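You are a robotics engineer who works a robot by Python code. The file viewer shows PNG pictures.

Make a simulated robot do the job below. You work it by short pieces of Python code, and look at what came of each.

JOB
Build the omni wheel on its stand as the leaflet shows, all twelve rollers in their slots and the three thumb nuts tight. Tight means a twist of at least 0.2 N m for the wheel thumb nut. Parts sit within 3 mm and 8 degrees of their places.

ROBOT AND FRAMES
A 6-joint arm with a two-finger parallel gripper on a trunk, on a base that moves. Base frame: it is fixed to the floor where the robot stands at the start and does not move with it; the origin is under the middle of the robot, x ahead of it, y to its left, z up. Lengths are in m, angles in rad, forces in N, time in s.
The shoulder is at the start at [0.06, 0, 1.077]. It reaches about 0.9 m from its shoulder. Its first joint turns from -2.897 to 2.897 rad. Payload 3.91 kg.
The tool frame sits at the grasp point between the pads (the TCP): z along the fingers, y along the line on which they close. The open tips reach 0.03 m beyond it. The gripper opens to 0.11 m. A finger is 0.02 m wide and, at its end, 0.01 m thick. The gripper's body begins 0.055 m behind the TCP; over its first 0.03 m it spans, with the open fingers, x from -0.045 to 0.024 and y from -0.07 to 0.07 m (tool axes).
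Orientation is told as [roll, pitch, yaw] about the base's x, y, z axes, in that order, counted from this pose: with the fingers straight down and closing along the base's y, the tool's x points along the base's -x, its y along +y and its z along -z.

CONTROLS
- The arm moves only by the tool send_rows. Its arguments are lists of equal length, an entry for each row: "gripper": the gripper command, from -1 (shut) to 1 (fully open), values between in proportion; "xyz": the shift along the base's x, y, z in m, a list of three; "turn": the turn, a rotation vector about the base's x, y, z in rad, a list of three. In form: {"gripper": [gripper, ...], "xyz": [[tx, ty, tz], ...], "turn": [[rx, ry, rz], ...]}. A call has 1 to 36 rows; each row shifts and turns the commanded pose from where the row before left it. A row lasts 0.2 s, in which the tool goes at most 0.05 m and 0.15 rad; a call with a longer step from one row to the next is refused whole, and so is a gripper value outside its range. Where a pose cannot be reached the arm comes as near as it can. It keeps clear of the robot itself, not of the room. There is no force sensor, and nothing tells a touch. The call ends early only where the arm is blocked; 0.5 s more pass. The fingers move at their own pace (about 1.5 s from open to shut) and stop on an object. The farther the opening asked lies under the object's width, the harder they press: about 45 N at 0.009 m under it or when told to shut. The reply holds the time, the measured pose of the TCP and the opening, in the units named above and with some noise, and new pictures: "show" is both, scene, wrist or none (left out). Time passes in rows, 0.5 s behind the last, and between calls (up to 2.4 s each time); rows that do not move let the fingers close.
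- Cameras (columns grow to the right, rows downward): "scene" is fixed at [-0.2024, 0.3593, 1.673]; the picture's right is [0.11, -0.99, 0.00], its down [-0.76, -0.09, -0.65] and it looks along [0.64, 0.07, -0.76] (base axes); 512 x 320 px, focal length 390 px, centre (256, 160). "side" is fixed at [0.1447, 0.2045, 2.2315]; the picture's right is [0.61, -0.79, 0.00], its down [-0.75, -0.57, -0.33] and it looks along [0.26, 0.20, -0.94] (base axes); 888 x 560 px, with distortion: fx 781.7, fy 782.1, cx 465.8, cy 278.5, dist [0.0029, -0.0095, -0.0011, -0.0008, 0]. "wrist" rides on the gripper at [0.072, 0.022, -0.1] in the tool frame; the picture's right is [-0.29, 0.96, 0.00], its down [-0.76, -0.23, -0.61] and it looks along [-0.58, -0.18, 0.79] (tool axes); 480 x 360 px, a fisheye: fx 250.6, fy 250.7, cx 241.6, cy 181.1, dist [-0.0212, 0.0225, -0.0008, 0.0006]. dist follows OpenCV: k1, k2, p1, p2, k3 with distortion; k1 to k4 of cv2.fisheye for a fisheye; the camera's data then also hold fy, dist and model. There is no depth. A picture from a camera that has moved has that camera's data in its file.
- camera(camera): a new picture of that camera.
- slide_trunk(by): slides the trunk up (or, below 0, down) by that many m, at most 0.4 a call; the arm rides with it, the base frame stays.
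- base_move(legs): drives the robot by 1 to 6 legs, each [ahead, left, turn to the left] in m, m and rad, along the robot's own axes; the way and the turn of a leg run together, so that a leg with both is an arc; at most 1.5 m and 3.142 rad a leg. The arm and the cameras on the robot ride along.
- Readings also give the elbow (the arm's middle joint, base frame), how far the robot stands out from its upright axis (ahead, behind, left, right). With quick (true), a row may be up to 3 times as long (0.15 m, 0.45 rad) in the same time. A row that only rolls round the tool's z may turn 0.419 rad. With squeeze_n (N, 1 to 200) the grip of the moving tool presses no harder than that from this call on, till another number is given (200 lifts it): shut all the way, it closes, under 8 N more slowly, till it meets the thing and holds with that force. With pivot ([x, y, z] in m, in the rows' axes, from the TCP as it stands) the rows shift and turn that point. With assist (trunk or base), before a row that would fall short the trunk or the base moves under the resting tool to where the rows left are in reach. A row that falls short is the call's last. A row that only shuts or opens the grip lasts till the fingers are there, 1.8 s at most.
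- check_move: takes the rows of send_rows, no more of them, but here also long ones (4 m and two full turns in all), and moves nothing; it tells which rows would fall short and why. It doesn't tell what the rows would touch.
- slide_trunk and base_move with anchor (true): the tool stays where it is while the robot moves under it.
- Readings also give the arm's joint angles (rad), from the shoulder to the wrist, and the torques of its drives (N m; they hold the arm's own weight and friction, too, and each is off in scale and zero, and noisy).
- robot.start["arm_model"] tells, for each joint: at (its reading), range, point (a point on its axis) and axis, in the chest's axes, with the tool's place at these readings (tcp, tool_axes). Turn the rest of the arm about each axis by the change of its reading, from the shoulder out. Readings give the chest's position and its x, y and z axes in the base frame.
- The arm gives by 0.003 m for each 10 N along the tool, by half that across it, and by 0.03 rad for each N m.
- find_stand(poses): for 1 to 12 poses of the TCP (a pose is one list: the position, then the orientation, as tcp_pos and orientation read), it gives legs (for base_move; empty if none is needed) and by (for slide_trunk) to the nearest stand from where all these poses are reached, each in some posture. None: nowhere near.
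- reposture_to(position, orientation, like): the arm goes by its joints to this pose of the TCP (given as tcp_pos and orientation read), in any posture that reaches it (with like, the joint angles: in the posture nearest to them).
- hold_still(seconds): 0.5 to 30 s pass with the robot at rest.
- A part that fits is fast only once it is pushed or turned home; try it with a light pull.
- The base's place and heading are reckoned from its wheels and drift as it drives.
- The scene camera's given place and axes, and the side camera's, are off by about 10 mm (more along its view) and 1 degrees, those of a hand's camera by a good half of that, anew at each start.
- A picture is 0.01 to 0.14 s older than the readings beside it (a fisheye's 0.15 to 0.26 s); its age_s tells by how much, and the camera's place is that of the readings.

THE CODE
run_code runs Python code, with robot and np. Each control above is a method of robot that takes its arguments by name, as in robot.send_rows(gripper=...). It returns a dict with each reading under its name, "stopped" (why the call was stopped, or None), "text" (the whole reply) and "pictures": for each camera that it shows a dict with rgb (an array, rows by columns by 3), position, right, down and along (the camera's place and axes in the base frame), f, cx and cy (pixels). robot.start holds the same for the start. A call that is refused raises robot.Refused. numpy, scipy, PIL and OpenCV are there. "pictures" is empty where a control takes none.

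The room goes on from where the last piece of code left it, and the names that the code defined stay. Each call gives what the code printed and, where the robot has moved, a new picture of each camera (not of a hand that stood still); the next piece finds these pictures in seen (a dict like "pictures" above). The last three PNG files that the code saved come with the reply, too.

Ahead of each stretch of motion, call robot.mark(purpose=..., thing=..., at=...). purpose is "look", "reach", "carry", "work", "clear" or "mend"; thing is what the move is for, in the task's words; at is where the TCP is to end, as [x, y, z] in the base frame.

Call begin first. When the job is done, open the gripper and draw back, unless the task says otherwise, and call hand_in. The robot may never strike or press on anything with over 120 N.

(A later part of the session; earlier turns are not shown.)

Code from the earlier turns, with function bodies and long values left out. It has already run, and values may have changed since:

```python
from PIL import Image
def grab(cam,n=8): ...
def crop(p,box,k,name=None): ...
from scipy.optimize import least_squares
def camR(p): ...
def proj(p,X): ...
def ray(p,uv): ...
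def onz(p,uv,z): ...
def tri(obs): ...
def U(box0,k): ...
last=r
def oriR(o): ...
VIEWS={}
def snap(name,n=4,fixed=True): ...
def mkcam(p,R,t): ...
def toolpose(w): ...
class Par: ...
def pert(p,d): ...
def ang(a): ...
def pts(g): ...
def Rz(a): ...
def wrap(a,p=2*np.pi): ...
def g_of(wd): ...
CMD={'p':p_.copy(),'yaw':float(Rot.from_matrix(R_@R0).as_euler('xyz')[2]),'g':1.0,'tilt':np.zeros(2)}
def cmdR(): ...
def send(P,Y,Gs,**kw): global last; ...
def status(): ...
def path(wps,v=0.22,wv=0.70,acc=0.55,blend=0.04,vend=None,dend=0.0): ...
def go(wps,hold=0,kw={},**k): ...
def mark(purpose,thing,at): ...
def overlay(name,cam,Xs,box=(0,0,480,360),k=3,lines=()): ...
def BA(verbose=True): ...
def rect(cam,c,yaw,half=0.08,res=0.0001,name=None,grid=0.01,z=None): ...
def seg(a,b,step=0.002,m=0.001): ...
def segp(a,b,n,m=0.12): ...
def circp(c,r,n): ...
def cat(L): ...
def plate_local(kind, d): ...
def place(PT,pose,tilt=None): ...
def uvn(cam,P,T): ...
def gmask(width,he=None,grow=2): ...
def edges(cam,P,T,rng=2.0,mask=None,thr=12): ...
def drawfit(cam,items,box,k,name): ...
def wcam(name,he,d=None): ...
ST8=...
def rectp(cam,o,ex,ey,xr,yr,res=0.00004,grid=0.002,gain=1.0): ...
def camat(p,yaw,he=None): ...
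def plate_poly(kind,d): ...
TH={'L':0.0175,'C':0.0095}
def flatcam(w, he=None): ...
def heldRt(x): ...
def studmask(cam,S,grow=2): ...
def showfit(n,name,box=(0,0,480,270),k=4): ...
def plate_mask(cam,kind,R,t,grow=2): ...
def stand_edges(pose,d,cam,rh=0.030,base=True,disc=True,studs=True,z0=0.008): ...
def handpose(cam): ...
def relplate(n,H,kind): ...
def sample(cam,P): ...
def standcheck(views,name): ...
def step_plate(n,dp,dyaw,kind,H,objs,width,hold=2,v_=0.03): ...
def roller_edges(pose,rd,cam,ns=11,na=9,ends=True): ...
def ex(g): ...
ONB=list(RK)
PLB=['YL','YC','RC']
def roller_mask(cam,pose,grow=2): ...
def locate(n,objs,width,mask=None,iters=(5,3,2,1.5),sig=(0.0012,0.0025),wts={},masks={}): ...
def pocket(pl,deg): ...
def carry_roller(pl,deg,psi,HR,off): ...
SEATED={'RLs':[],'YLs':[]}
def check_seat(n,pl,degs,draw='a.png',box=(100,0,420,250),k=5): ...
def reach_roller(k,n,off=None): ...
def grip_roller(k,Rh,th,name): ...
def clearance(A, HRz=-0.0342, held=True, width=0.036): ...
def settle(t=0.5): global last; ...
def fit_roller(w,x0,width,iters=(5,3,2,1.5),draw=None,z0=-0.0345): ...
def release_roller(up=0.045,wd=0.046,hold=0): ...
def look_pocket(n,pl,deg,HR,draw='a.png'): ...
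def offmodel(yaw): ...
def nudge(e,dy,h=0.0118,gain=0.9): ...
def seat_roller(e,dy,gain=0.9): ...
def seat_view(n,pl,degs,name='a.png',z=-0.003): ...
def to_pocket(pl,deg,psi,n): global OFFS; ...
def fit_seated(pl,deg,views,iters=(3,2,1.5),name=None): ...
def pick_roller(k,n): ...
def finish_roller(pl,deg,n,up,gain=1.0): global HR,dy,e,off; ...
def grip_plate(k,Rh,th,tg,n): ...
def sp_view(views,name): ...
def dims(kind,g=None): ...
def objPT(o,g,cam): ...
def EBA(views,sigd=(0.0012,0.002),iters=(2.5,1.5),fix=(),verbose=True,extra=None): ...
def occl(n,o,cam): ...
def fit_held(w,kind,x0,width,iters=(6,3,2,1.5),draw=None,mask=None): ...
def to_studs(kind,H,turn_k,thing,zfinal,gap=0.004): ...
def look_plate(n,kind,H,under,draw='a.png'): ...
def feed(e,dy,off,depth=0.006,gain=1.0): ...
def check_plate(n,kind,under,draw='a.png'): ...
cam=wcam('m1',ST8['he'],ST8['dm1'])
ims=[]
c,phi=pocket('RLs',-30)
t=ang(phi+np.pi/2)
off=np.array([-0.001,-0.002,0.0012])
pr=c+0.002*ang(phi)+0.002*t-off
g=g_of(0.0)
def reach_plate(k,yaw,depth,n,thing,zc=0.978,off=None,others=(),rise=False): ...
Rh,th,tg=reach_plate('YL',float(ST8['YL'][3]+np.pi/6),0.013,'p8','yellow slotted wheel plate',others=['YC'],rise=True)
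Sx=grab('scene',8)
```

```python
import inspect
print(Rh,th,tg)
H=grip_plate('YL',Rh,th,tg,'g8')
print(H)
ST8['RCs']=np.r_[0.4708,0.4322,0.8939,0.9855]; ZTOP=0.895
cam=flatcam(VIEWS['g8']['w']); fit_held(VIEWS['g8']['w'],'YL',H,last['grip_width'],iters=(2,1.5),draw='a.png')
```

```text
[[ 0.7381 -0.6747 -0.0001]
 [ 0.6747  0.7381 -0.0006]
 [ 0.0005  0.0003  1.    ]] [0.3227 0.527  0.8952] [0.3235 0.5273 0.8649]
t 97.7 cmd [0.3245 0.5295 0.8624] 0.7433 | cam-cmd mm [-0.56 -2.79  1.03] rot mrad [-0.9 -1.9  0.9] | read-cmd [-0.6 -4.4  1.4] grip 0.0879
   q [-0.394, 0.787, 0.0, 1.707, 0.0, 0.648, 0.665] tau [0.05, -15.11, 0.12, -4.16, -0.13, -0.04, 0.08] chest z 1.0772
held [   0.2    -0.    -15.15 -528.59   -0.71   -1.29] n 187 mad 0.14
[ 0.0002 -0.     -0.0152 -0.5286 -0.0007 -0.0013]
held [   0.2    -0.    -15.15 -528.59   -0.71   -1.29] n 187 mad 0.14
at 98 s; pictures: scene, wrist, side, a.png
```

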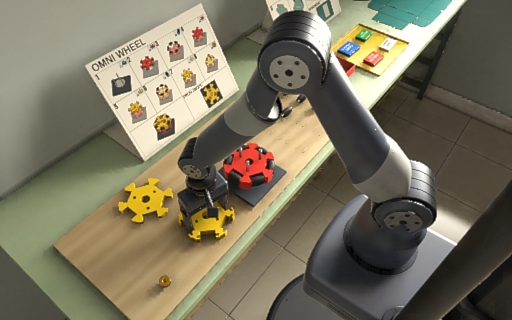

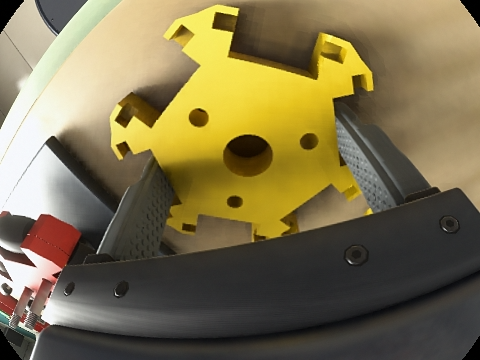

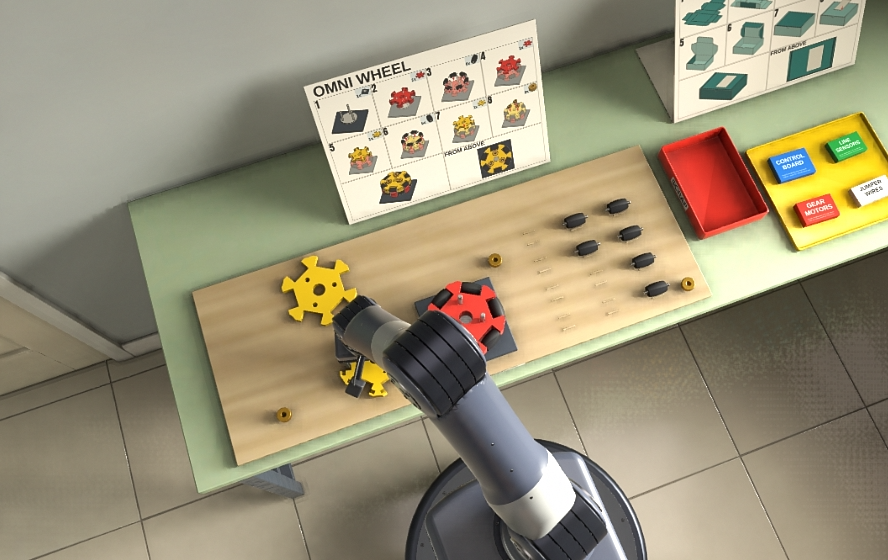

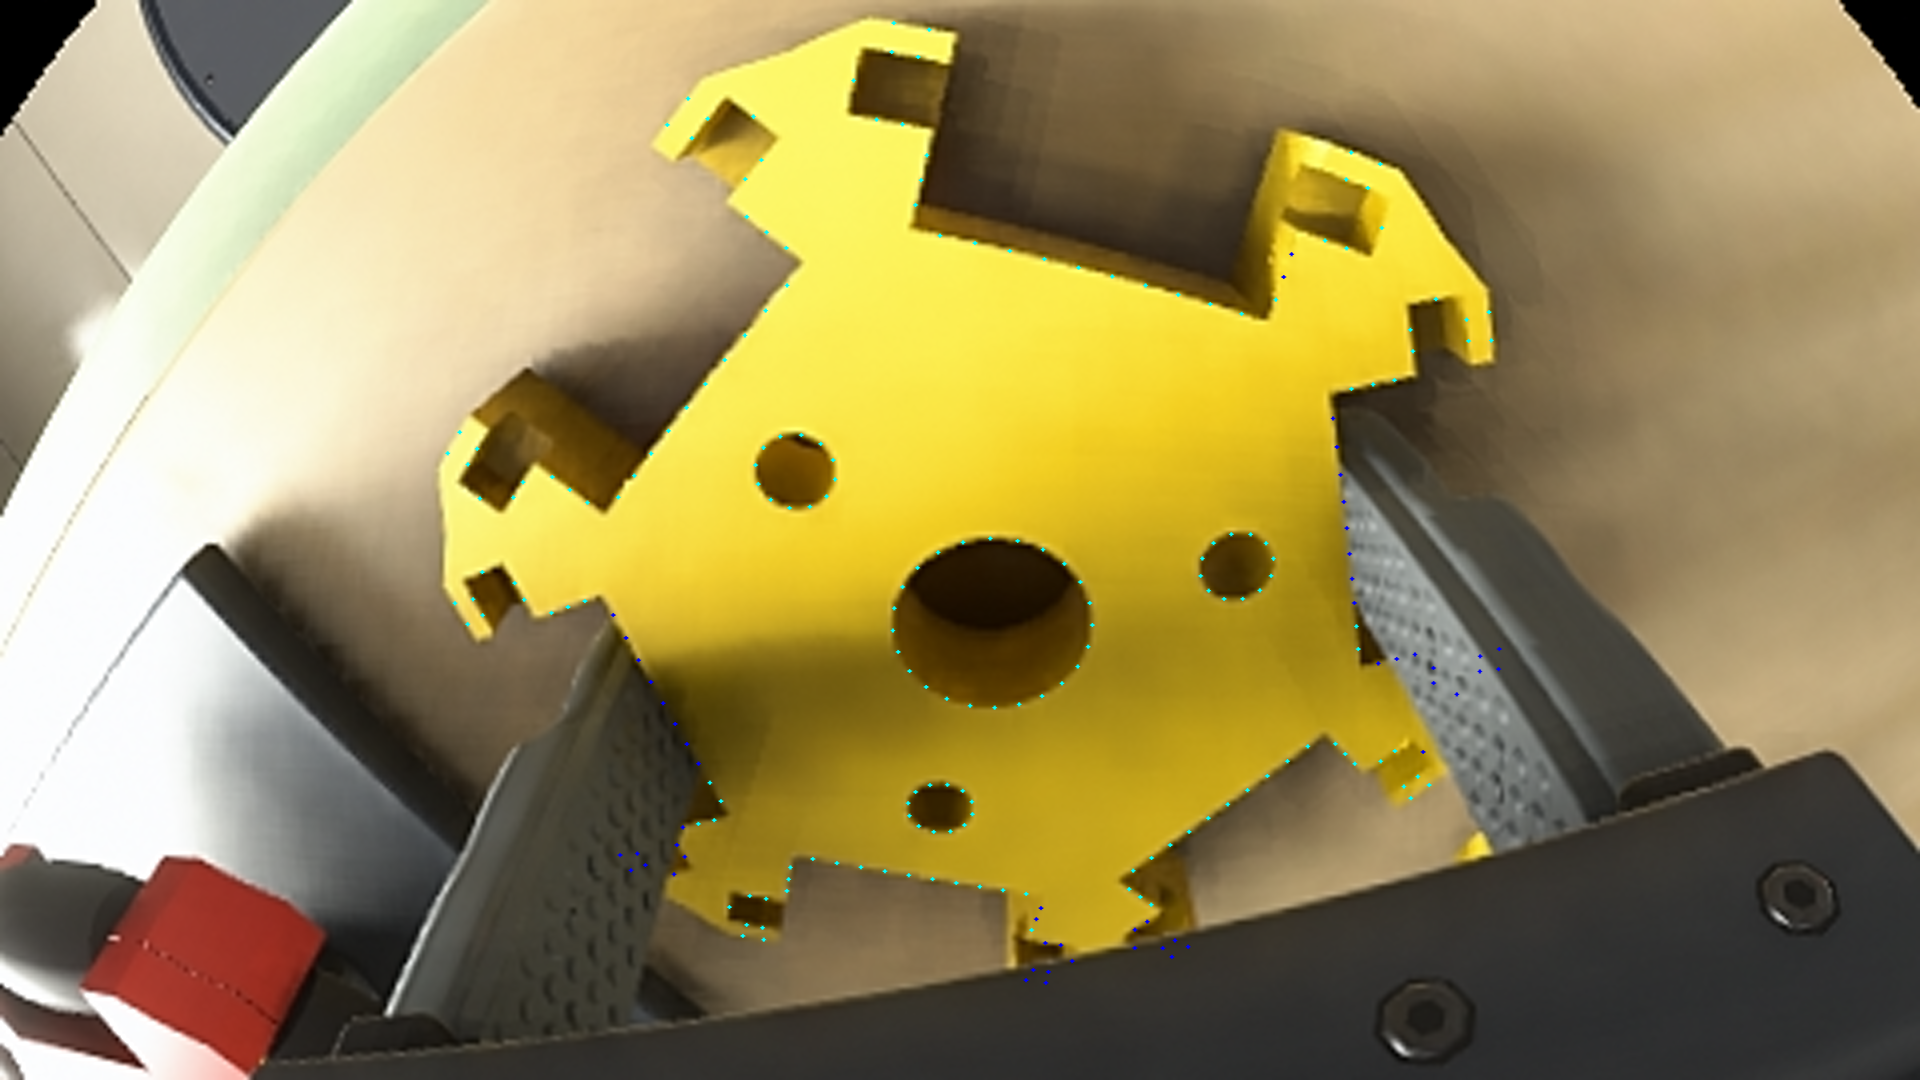

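```python
to_studs('YL',H,0,'yellow slotted wheel plate',0.8938)
H,e,dy,off=look_plate('k2','YL',H,'RCs')
print(off*1e3)
```

```text
[[0.3245 0.5295 0.8764 0.7433 0.3818]
 [0.3249 0.5293 0.9098 0.7454 0.3818]
 [0.3366 0.5215 0.9451 0.8159 0.3818]
 [0.3553 0.5093 0.9762 0.9257 0.3818]
 [0.381  0.4923 0.9826 1.0603 0.3818]
 [0.4073 0.475  0.9826 1.195  0.3818]
 [0.4336 0.4576 0.9826 1.3296 0.3818]
 [0.4591 0.4409 0.9826 1.46   0.3818]
 [0.4693 0.4341 0.9722 1.5122 0.3818]
 [0.4693 0.4341 0.9646 1.5122 0.3818]]
t 100.4 cmd [0.4693 0.4341 0.9646] 1.5122 | cam-cmd mm [-0.57 -2.54  0.43] rot mrad [-3.2  1.4  1.2] | read-cmd [-1.  -2.2  0.8] grip 0.0878
   q [0.035, 0.49, 0.0, 1.791, -0.003, 0.866, -0.529] tau [-0.15, -11.77, 0.73, -6.1, -0.17, -0.02, 0.16] chest z 1.0772
held [   0.29    0.03  -15.15 -528.67   -0.61   -0.38] n 185 mad 0.16
locate k2 [ 0.17 -0.76  0.54 -1.97 -0.81 -3.06] n [10, 39, 0, 32, 0, 0, 0, 0] mad 0.15 hand-cmd [-0.14 -3.53  0.86]
bottom centre minus stud tips [-1.31 -1.48  2.9 ] dyaw -2.0 tilt [0.  4.9]
[-0.1449 -3.5286  0.8632]
at 100 s; pictures: scene, wrist, side, a.png
```

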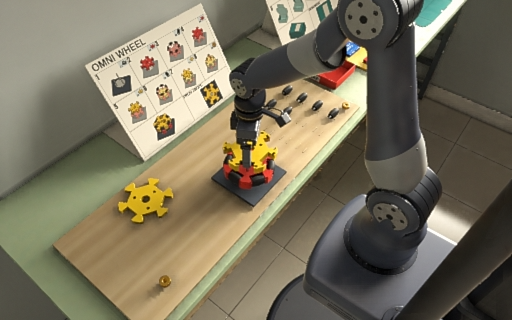

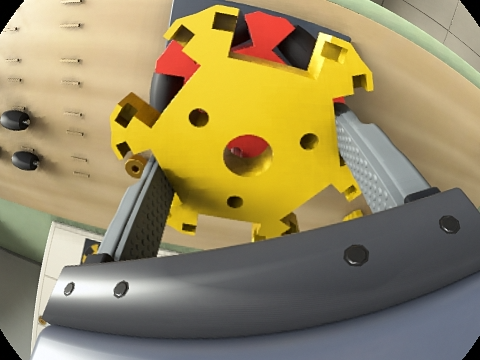

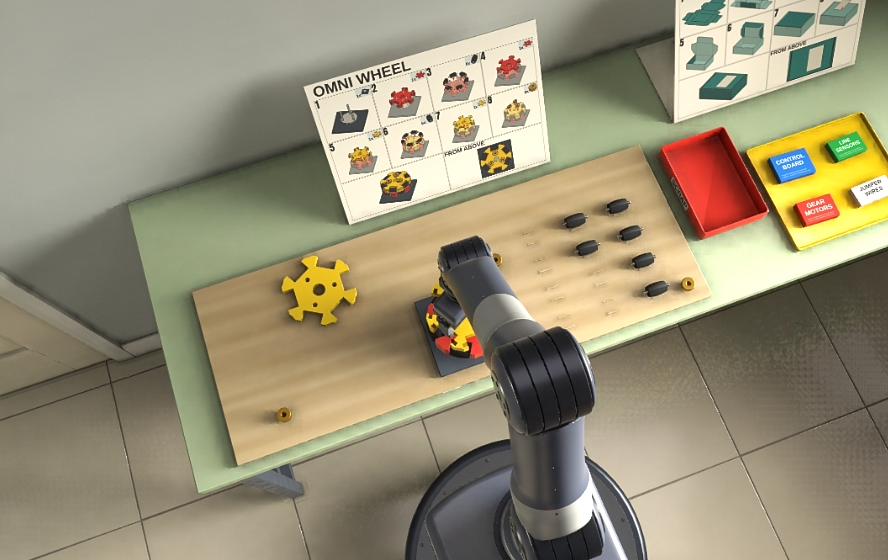

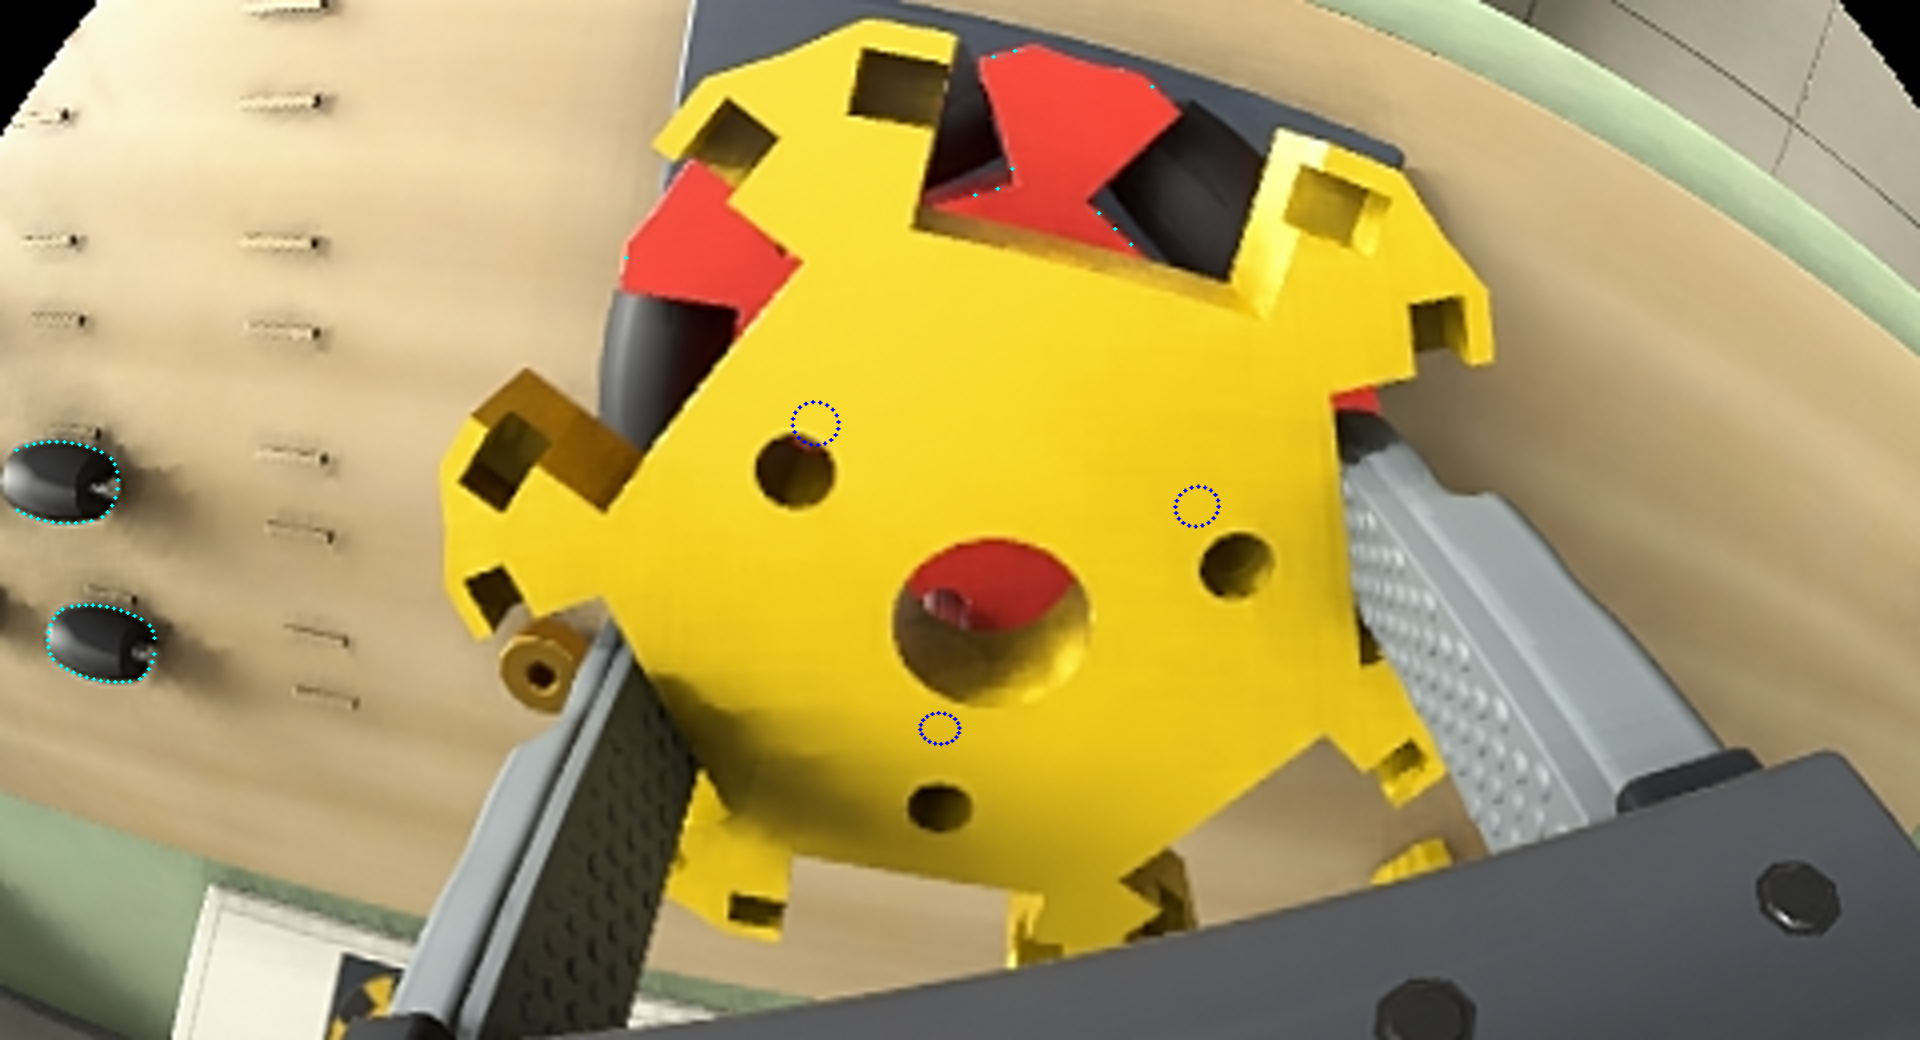

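```python
def dense_plate(kind,d,step=0.0012,m=0.001):
    P=plate_poly(kind,d); L=[]
    for a,b in zip(P,np.roll(P,-1,0)):
        l=np.linalg.norm(b-a)
        if l>2*m+step: L.append(segp(a,b,max(1,int((l-2*m)/step)),m/l))
    return cat(L)
DENSE={}
_objPT=objPT
def objPT(o,g,cam):
    if o.endswith('*'):
        o=o[:-1]; return place(dense_plate(o[:2],dims(o,g)),g[o][:4])
    return _objPT(o,g,cam)
print(dims('RCs',ST8))
```

```text
{'a': np.float64(0.043803549838902014), 'w': np.float64(0.019107399935702173), 's0': np.float64(0.0548), 's1': np.float64(0.0613), 'L': np.float64(0.027300426986334673), 'ro': np.float64(0.06411391875279077), 'rh': np.float64(0.029979393148673032), 'hr': np.float64(0.0045349652176739415), 'cr': np.float64(0.011977425612489465)}
at 100 s; pictures: none, as the robot has not moved
```

```python
def dense_plate(kind,d,step=0.0012,m=0.0008):
    P=plate_poly(kind,d)[::4]; L=[]
    for a,b in zip(P,np.roll(P,-1,0)):
        l=np.linalg.norm(b-a)
        if l>2*m+step: L.append(segp(a,b,max(1,int((l-2*m)/step)),m/l))
    return cat(L)
def look_plate2(n,kind,H,under,draw='a.png',new=True,extra=[]):
    v=snap(n,fixed=False) if new else VIEWS[n]; wd=v['read']['grip_width']; H=fit_held(v['w'],kind,H,wd,iters=(3,2,1.5))
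    hm=plate_mask(flatcam(v['w']),kind,*heldRt(H)); cam=wcam(n,ST8['he']); pm=plate_mask(cam,under[:2],Rz(ST8[under][3]),ST8[under][:3],8)
    rm=studmask(cam,ST8['ST'],3)
    if under[1]=='L':
      for pl in SEATED:
        for dg in SEATED[pl]:
            if pl[0]==under[0]:
                c,phi=pocket(pl,dg); rm=rm|roller_mask(cam,np.r_[c-[0,0,0.003],phi+np.pi/2],2)
    others=ONB+PLB+extra; masks={o:(lambda c:pm|rm) for o in others}; U=under+'*' if under[1]=='C' else under; masks[U]=lambda c:rm
    Rh,th=locate(n,[U]+others,wd,hm,masks=masks,wts={o:0.5 for o in others})
    Rp,tp=heldRt(H); R=Rh@Rp; sp=ST8['SP']; e=th+Rh@(tp+Rp@[0,0,-TH[kind[1]]])-sp[:3]; dy=wrap(np.arctan2(R[1,0],R[0,0])-sp[3],2*np.pi/3)
    print('bottom centre minus stud tips',(e*1e3).round(2),'dyaw',round(dy*1e3,1),'tilt',(R[:2,2]*1e3).round(1))
    if draw:
        cam=wcam(n,ST8['he'],ST8['d'+n]); it=[]
        for o in [U]+others:
            P,T=objPT(o,ST8,cam); ok=edges(cam,P,T,1.5,hm|gmask(wd)|masks[o](cam))[2]; it.append((proj(cam,P)[ok],ok[ok]))
        it.append((proj(cam,objPT('SP',ST8,cam)[0]),[False]*60)); drawfit(cam,it,(0,0,480,260),4,draw)
    return H,e,dy,th-VIEWS[n]['cmd'][0]
H,e,dy,off=look_plate2('k2','YL',H,'RCs',new=False)
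```

```text
held [   0.29    0.03  -15.15 -528.67   -0.61   -0.38] n 185 mad 0.16
locate k2 [-0.02 -0.86 -0.1  -2.32 -2.57 -2.57] n [100, 39, 0, 32, 0, 0, 0, 0] mad 0.25 hand-cmd [-0.21 -3.65  0.24]
bottom centre minus stud tips [-1.32 -1.61  2.28] dyaw -1.5 tilt [-1.8  5.2]
at 100 s; pictures: a.png
```

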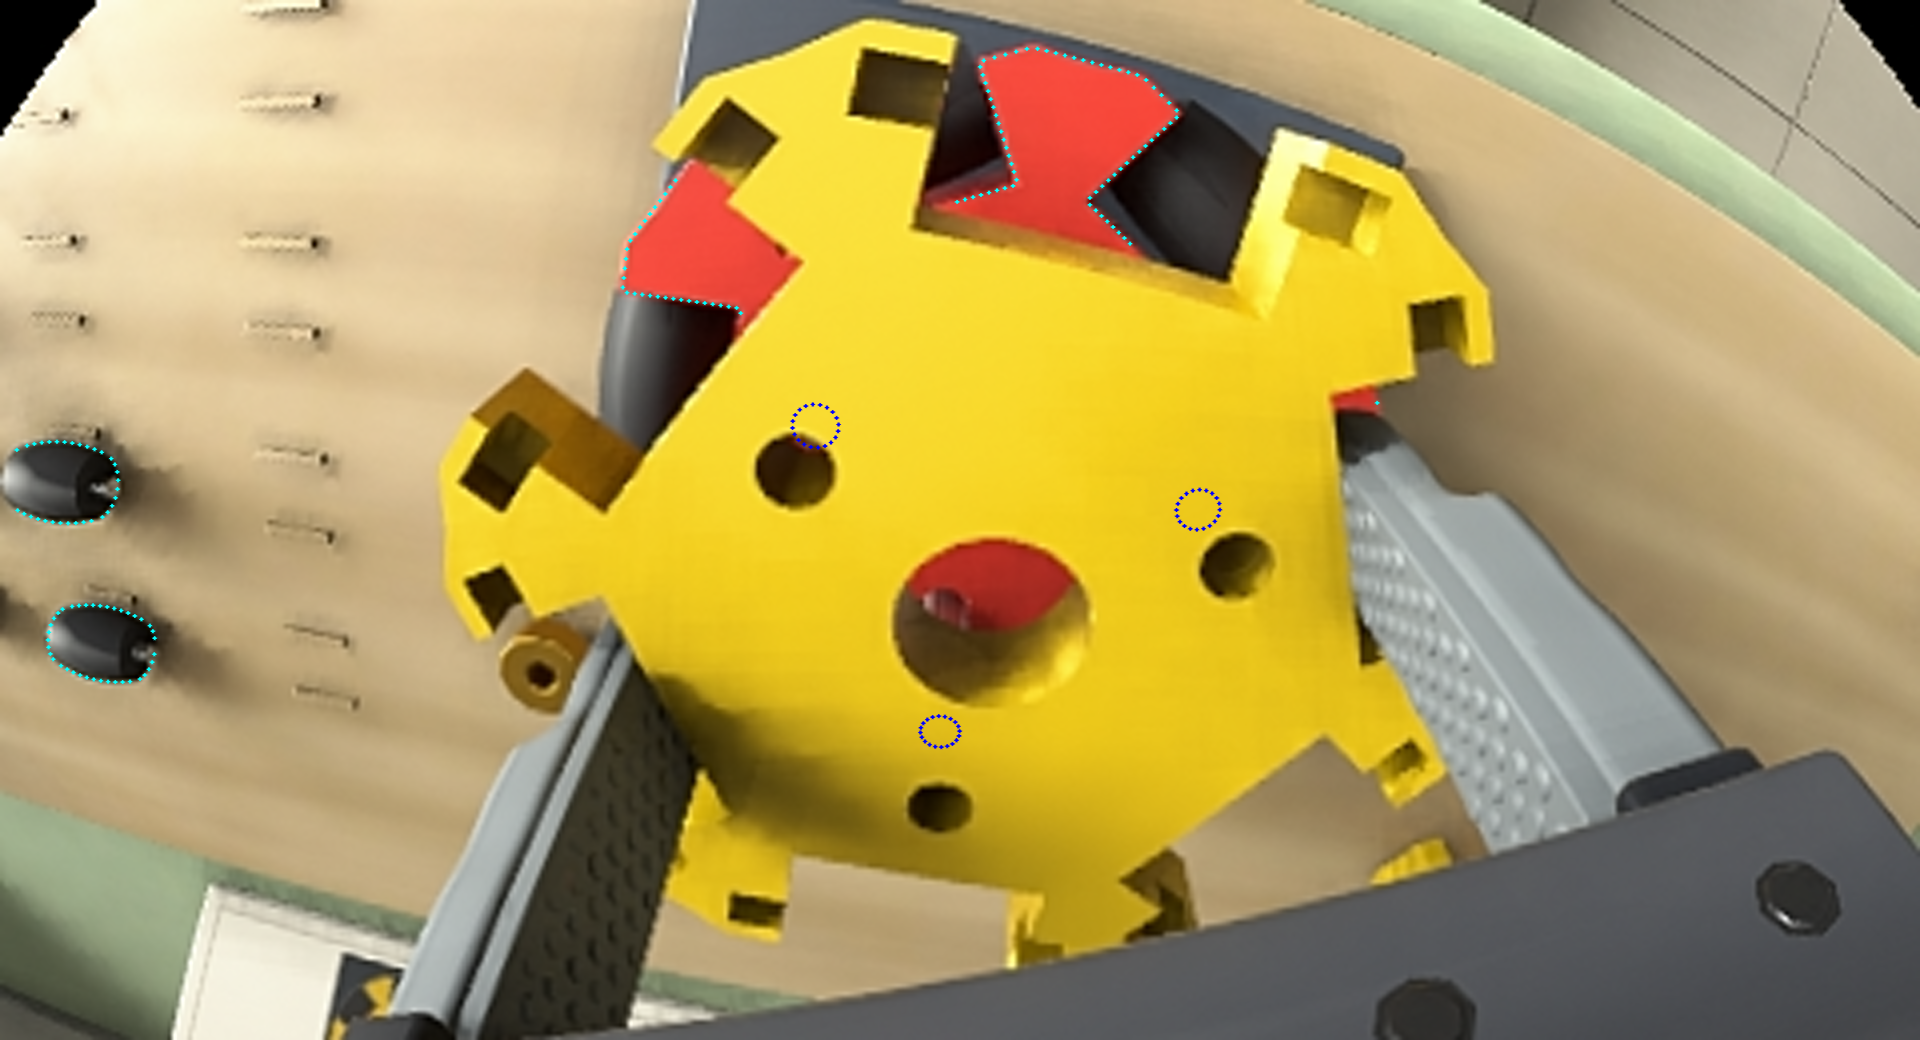

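```python
off[2]=0.0006; e[2]=0.0026
lag,dt=feed(e,dy,off)
```

```text
t 101.5 cmd [0.4706 0.4357 0.956 ] 1.5134 | cam-cmd mm [-1.03 -0.94  2.01] rot mrad [-5.9  2.4 -0.9] | read-cmd [-1.  -3.6  2.1] grip 0.0878
   q [0.035, 0.511, 0.0, 1.785, -0.003, 0.85, -0.529] tau [0.03, -11.8, 0.64, -6.18, -0.18, -0.44, 0.08] chest z 1.0772
short by about 1.5 mm dtau [ 0.18 -0.03 -0.09 -0.08 -0.01 -0.42 -0.08]
at 102 s; pictures: scene, wrist, side
```

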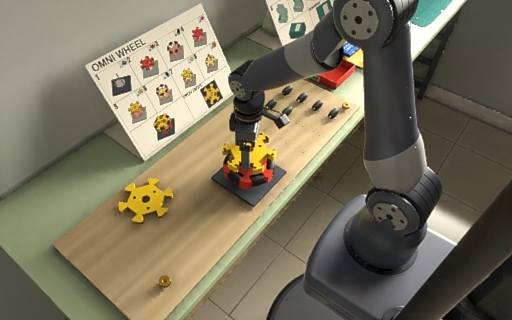

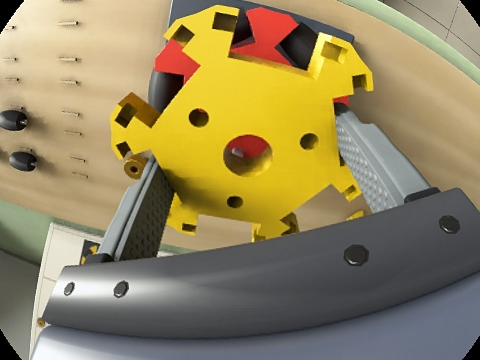

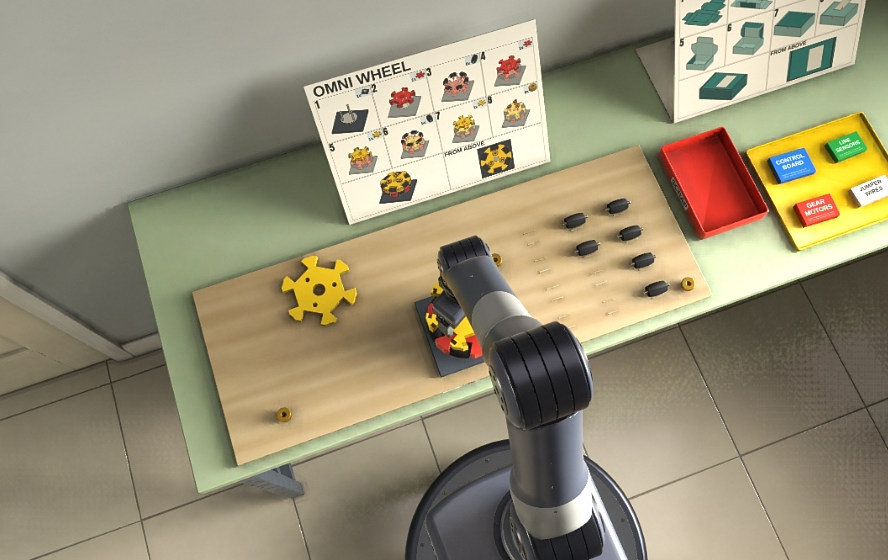

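```python
p=CMD['p'].copy(); p[2]=0.9245
go([(p,CMD['yaw'],CMD['g'])],v=0.06,vend=0.02,dend=0.003,hold=1)
H,e,dy,off=look_plate2('k3','YL',H,'RCs')
print('gap under plate',(e[2]+ST8['SP'][2]-ST8['RCs'][2])*1e3)
```

```text
t 102.7 cmd [0.4706 0.4357 0.9245] 1.5134 | cam-cmd mm [-1.1  -2.64  2.33] rot mrad [-0.9  0.2 -1. ] | read-cmd [ 0.1 -3.4  3.2] grip 0.0878
   q [0.037, 0.578, 0.0, 1.81, -0.002, 0.754, -0.532] tau [0.08, -11.15, 0.67, -4.3, -0.56, -0.27, 0.16] chest z 1.0773
held [   0.28    0.03  -15.16 -528.69   -0.56   -1.69] n 167 mad 0.18
locate k3 [ 1.02 -0.6   0.6  -0.69 -1.97 -1.45] n [148, 25, 0, 10, 0, 0, 0, 0] mad 0.40 hand-cmd [ 0.18 -3.33  2.93]
bottom centre minus stud tips [  0.41   0.46 -35.14] dyaw -1.4 tilt [-2.4 -0.1]
gap under plate 0.872954377487134
at 103 s; pictures: scene, wrist, side, a.png
```

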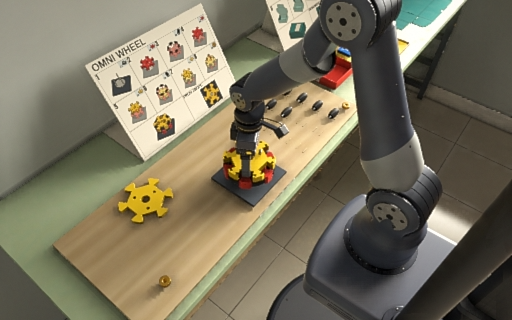

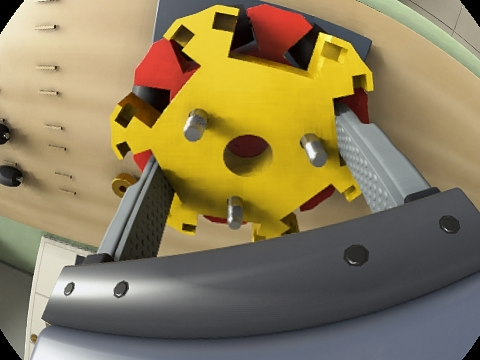

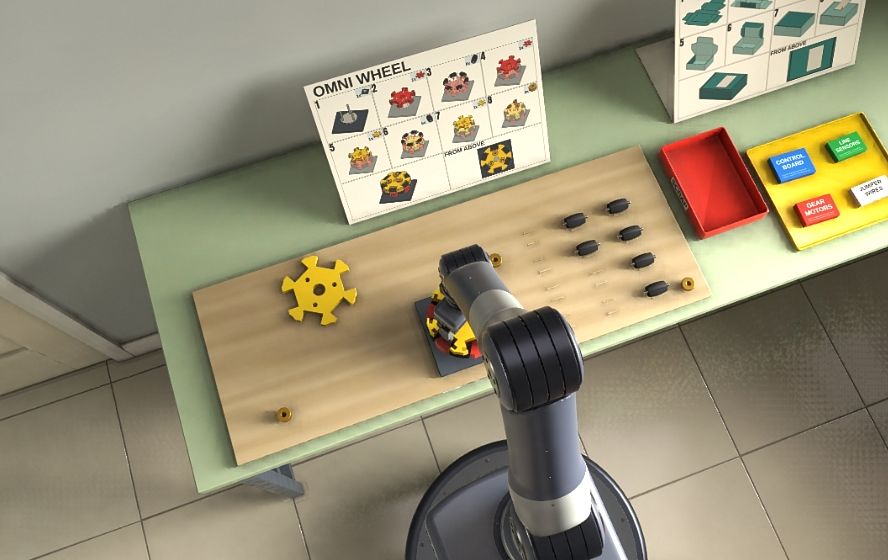

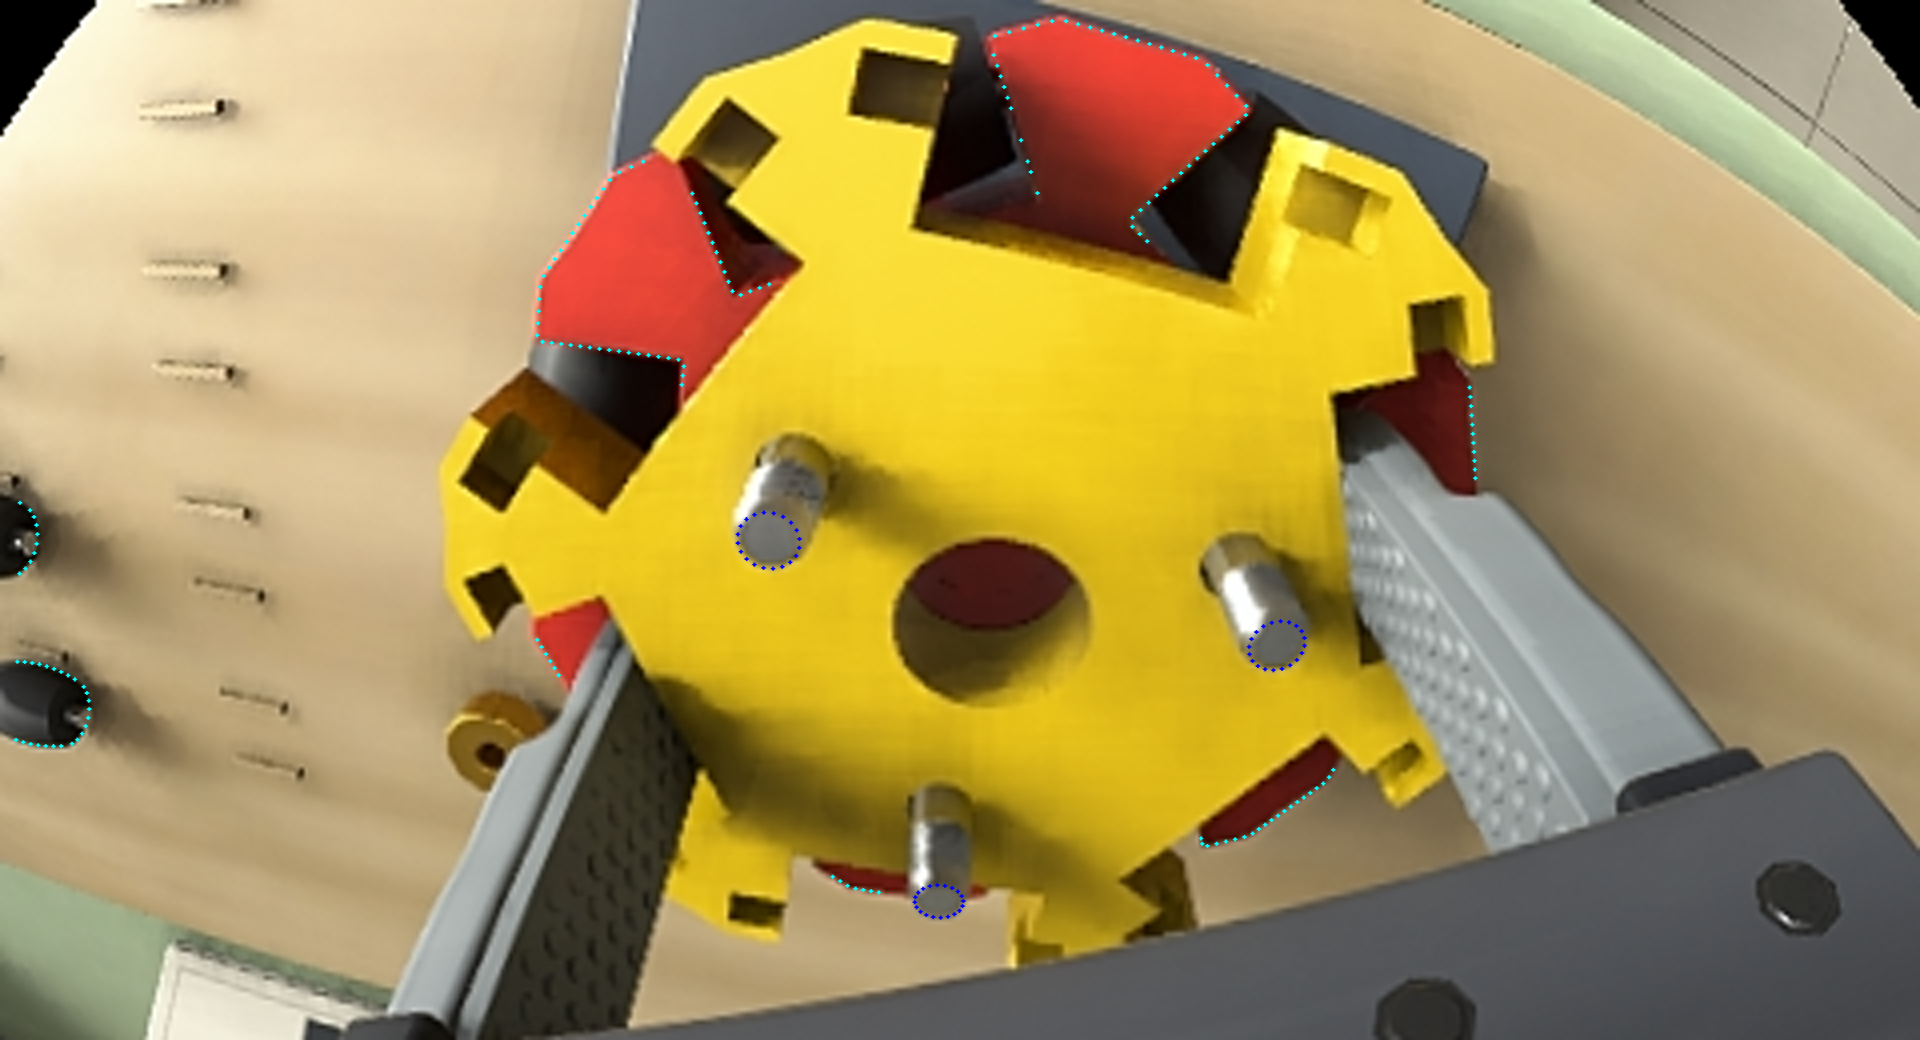

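```python
p=CMD['p'].copy(); y=CMD['yaw']
mark('clear','yellow slotted wheel plate',p+[0,0,0.048])
send([p+[0,0,0.0004]],[y],[g_of(0.100)])
go([(p+[0,0,0.048],y,CMD['g'])],v=0.15,hold=2)
ST8['YLs']=check_plate('c8','YL','RCs')
print(ST8['YLs'])
```

```text
t 104.4 cmd [0.4706 0.4357 0.9725] 1.5134 | cam-cmd mm [ 0.58 -2.21 -0.52] rot mrad [-0.6 -0.7 -0.9] | read-cmd [-0.6 -1.9 -1.1] grip 0.0994
   q [0.038, 0.482, 0.0, 1.777, -0.002, 0.885, -0.532] tau [-0.24, -10.56, 0.46, -6.02, -0.23, -0.12, 0.12] chest z 1.0772
locate c8 [ 0.37 -1.16  0.38 -0.45 -0.85 -0.27] n [54, 40, 0, 40, 0, 0, 0, 4] mad 0.20 hand-cmd [ 1.04 -3.41 -0.15]
held [   0.03    1.06  -59.67 -529.2    -0.05    0.5 ] n 183 mad 0.17
YL top centre minus lower top [-0.08  0.16 18.78] tilt [-1.5  1.5] dyaw -0.6
[0.4707 0.4324 0.9127 0.983 ]
at 104 s; pictures: scene, wrist, side, a.png
```

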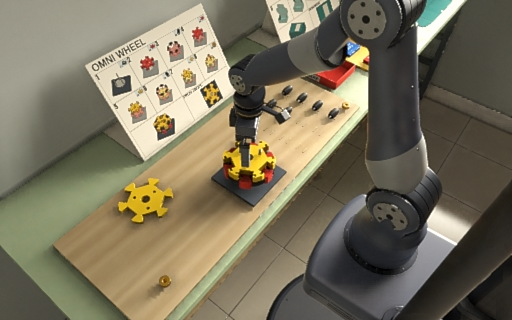

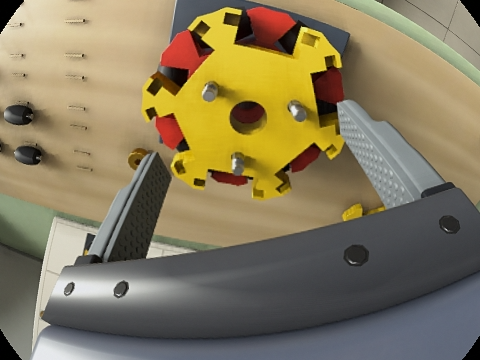

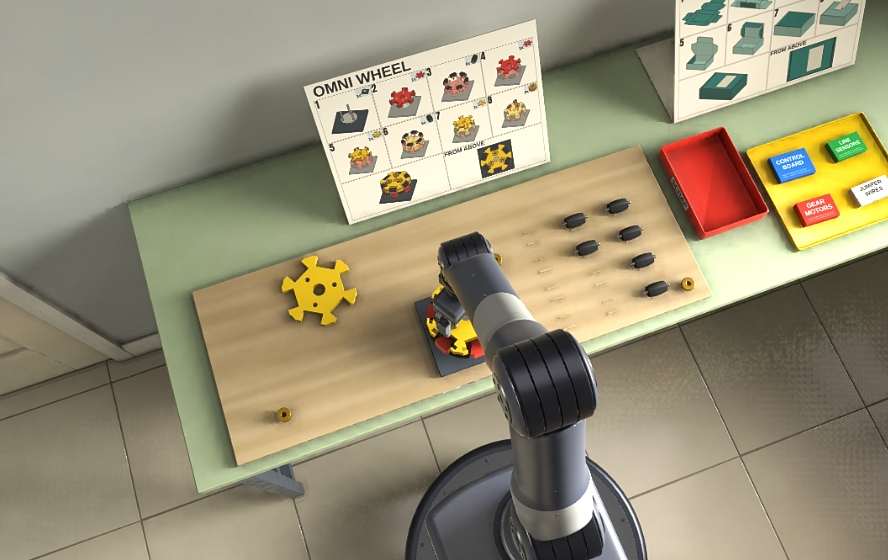

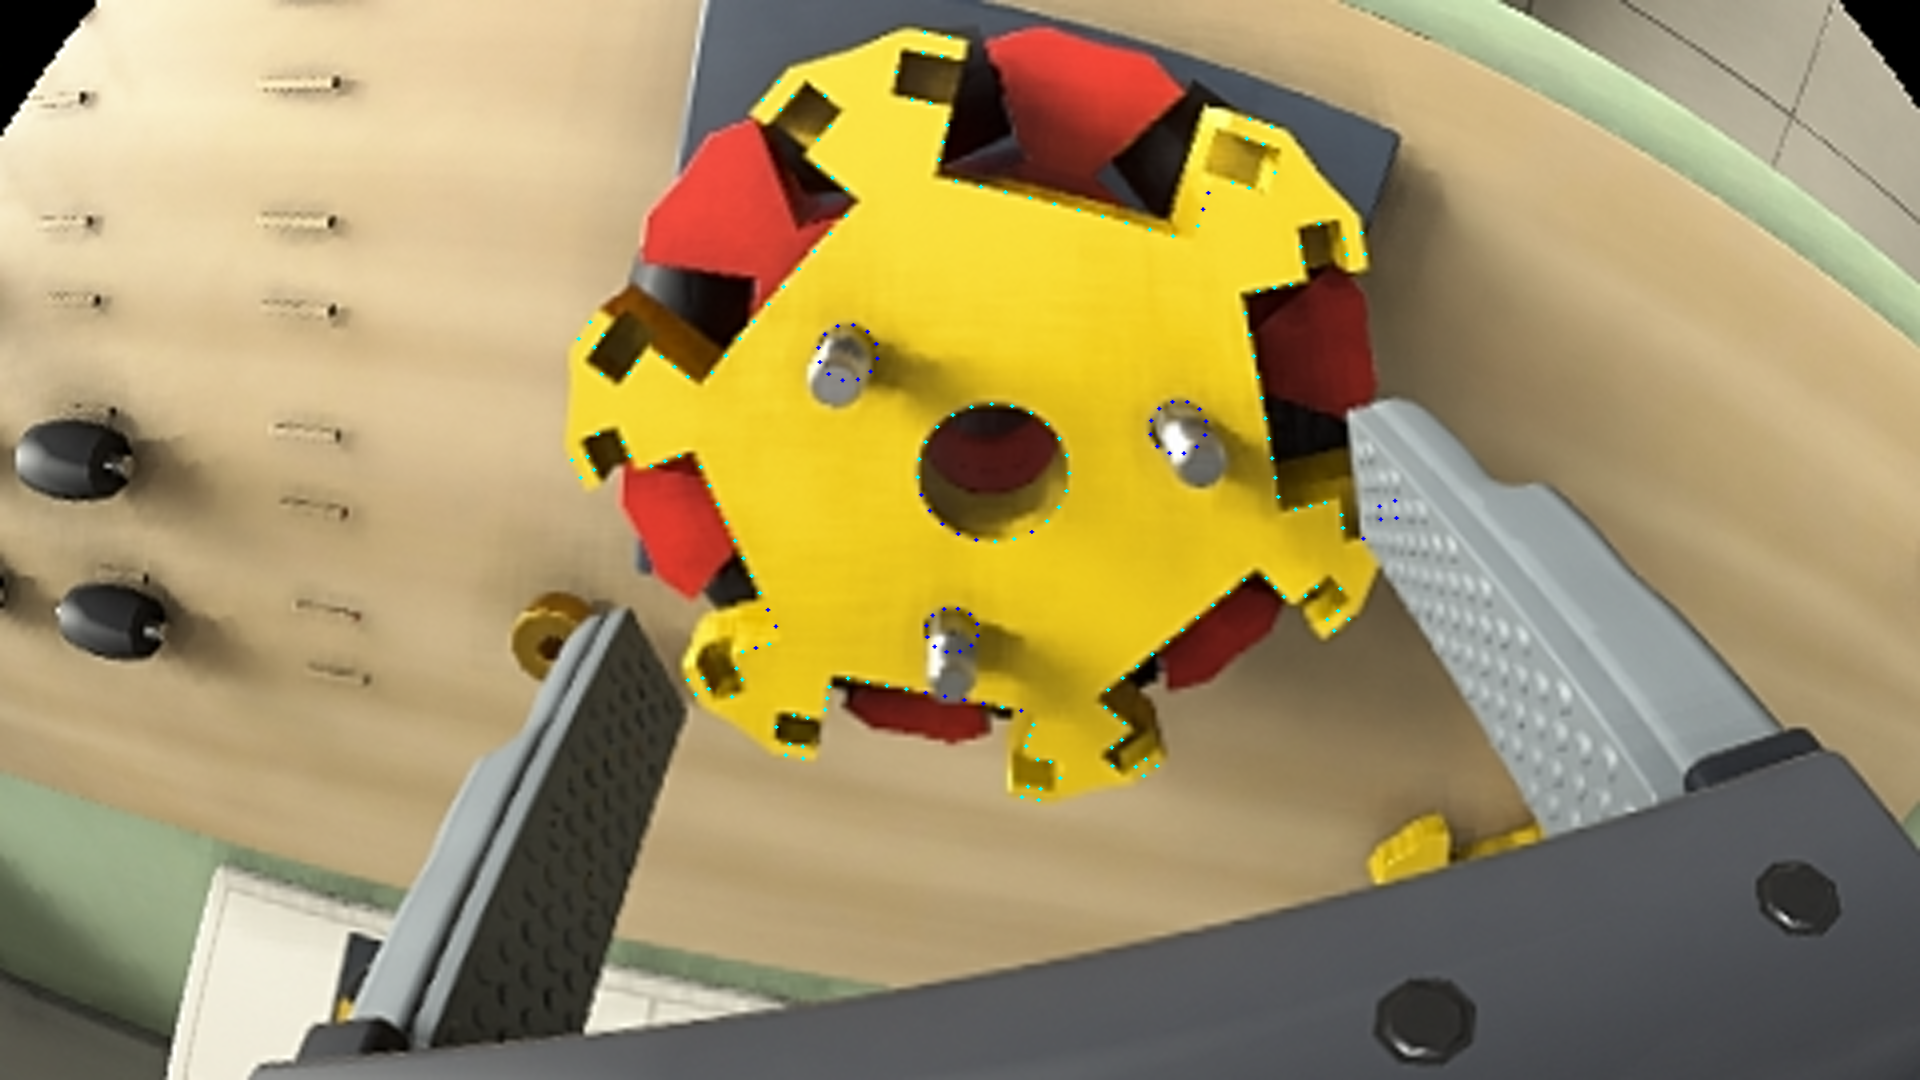

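```python
def rel_fit(n,top,under,Ht=None,draw='a.png'):
    v=VIEWS[n]; wd=v['read']['grip_width']; cam=wcam(n,ST8['he'],ST8['d'+n]); Rh,th=handpose(cam); c=flatcam(v['w']); sm=studmask(cam,ST8['ST'],3)
    yh=np.arctan2(Rh[1,0],Rh[0,0])
    Ht=fit_held(v['w'],top[:2],np.r_[Rh.T@(ST8[top][:3]-th),ST8[top][3]-yh,0,0],wd,mask=sm,iters=(3,2,1.5))
    hm=plate_mask(c,top[:2],*heldRt(Ht),2)|sm|gmask(wd)
    PT=dense_plate(under[:2],dims(under)); x=np.r_[Rh.T@(ST8[under][:3]-th),ST8[under][3]-yh]
    for rng in(3,2,1.5):
        P,T=place(PT,x,Ht[4:]); e,nn,ok=edges(c,P,T,rng,hm)
        sol=least_squares(lambda x:(((proj(c,place(PT,x,Ht[4:])[0])-e)*nn).sum(1)[ok]+ST8['bias'][0])/0.3,x,loss='cauchy',x_scale=0.001); x=sol.x
    print('under',(x*1e3).round(2),ok.sum(),'top-under',((Ht[:3]-x[:3])*1e3).round(2),'sd',np.sqrt(np.diag(np.linalg.inv(sol.jac.T@sol.jac)))*1e3)
    if draw: drawfit(c,[(proj(c,place(PT,x,Ht[4:])[0])[ok],ok[ok])],(120,0,380,220),6,draw)
rel_fit('c8','YLs','RCs'); rel_fit('k3','YLs','RCs',draw=None)
crop(VIEWS['g8']['w'],(0,190,100,340),8,'b.png')
```

```text
held [   0.03    1.06  -59.67 -529.2    -0.02    0.5 ] n 184 mad 0.17
under [  -0.45    1.17  -78.06 -526.59] 219 top-under [ 0.48 -0.11 18.4 ] sd [0.0482 0.0415 0.0933 0.7004]
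held [   0.29    0.03  -15.14 -528.76   -0.36   -1.25] n 137 mad 0.15
under [  -0.17    0.09  -33.52 -526.57] 151 top-under [ 0.46 -0.06 18.38] sd [0.0451 0.0518 0.0808 0.8263]
at 104 s; pictures: a.png, b.png
```

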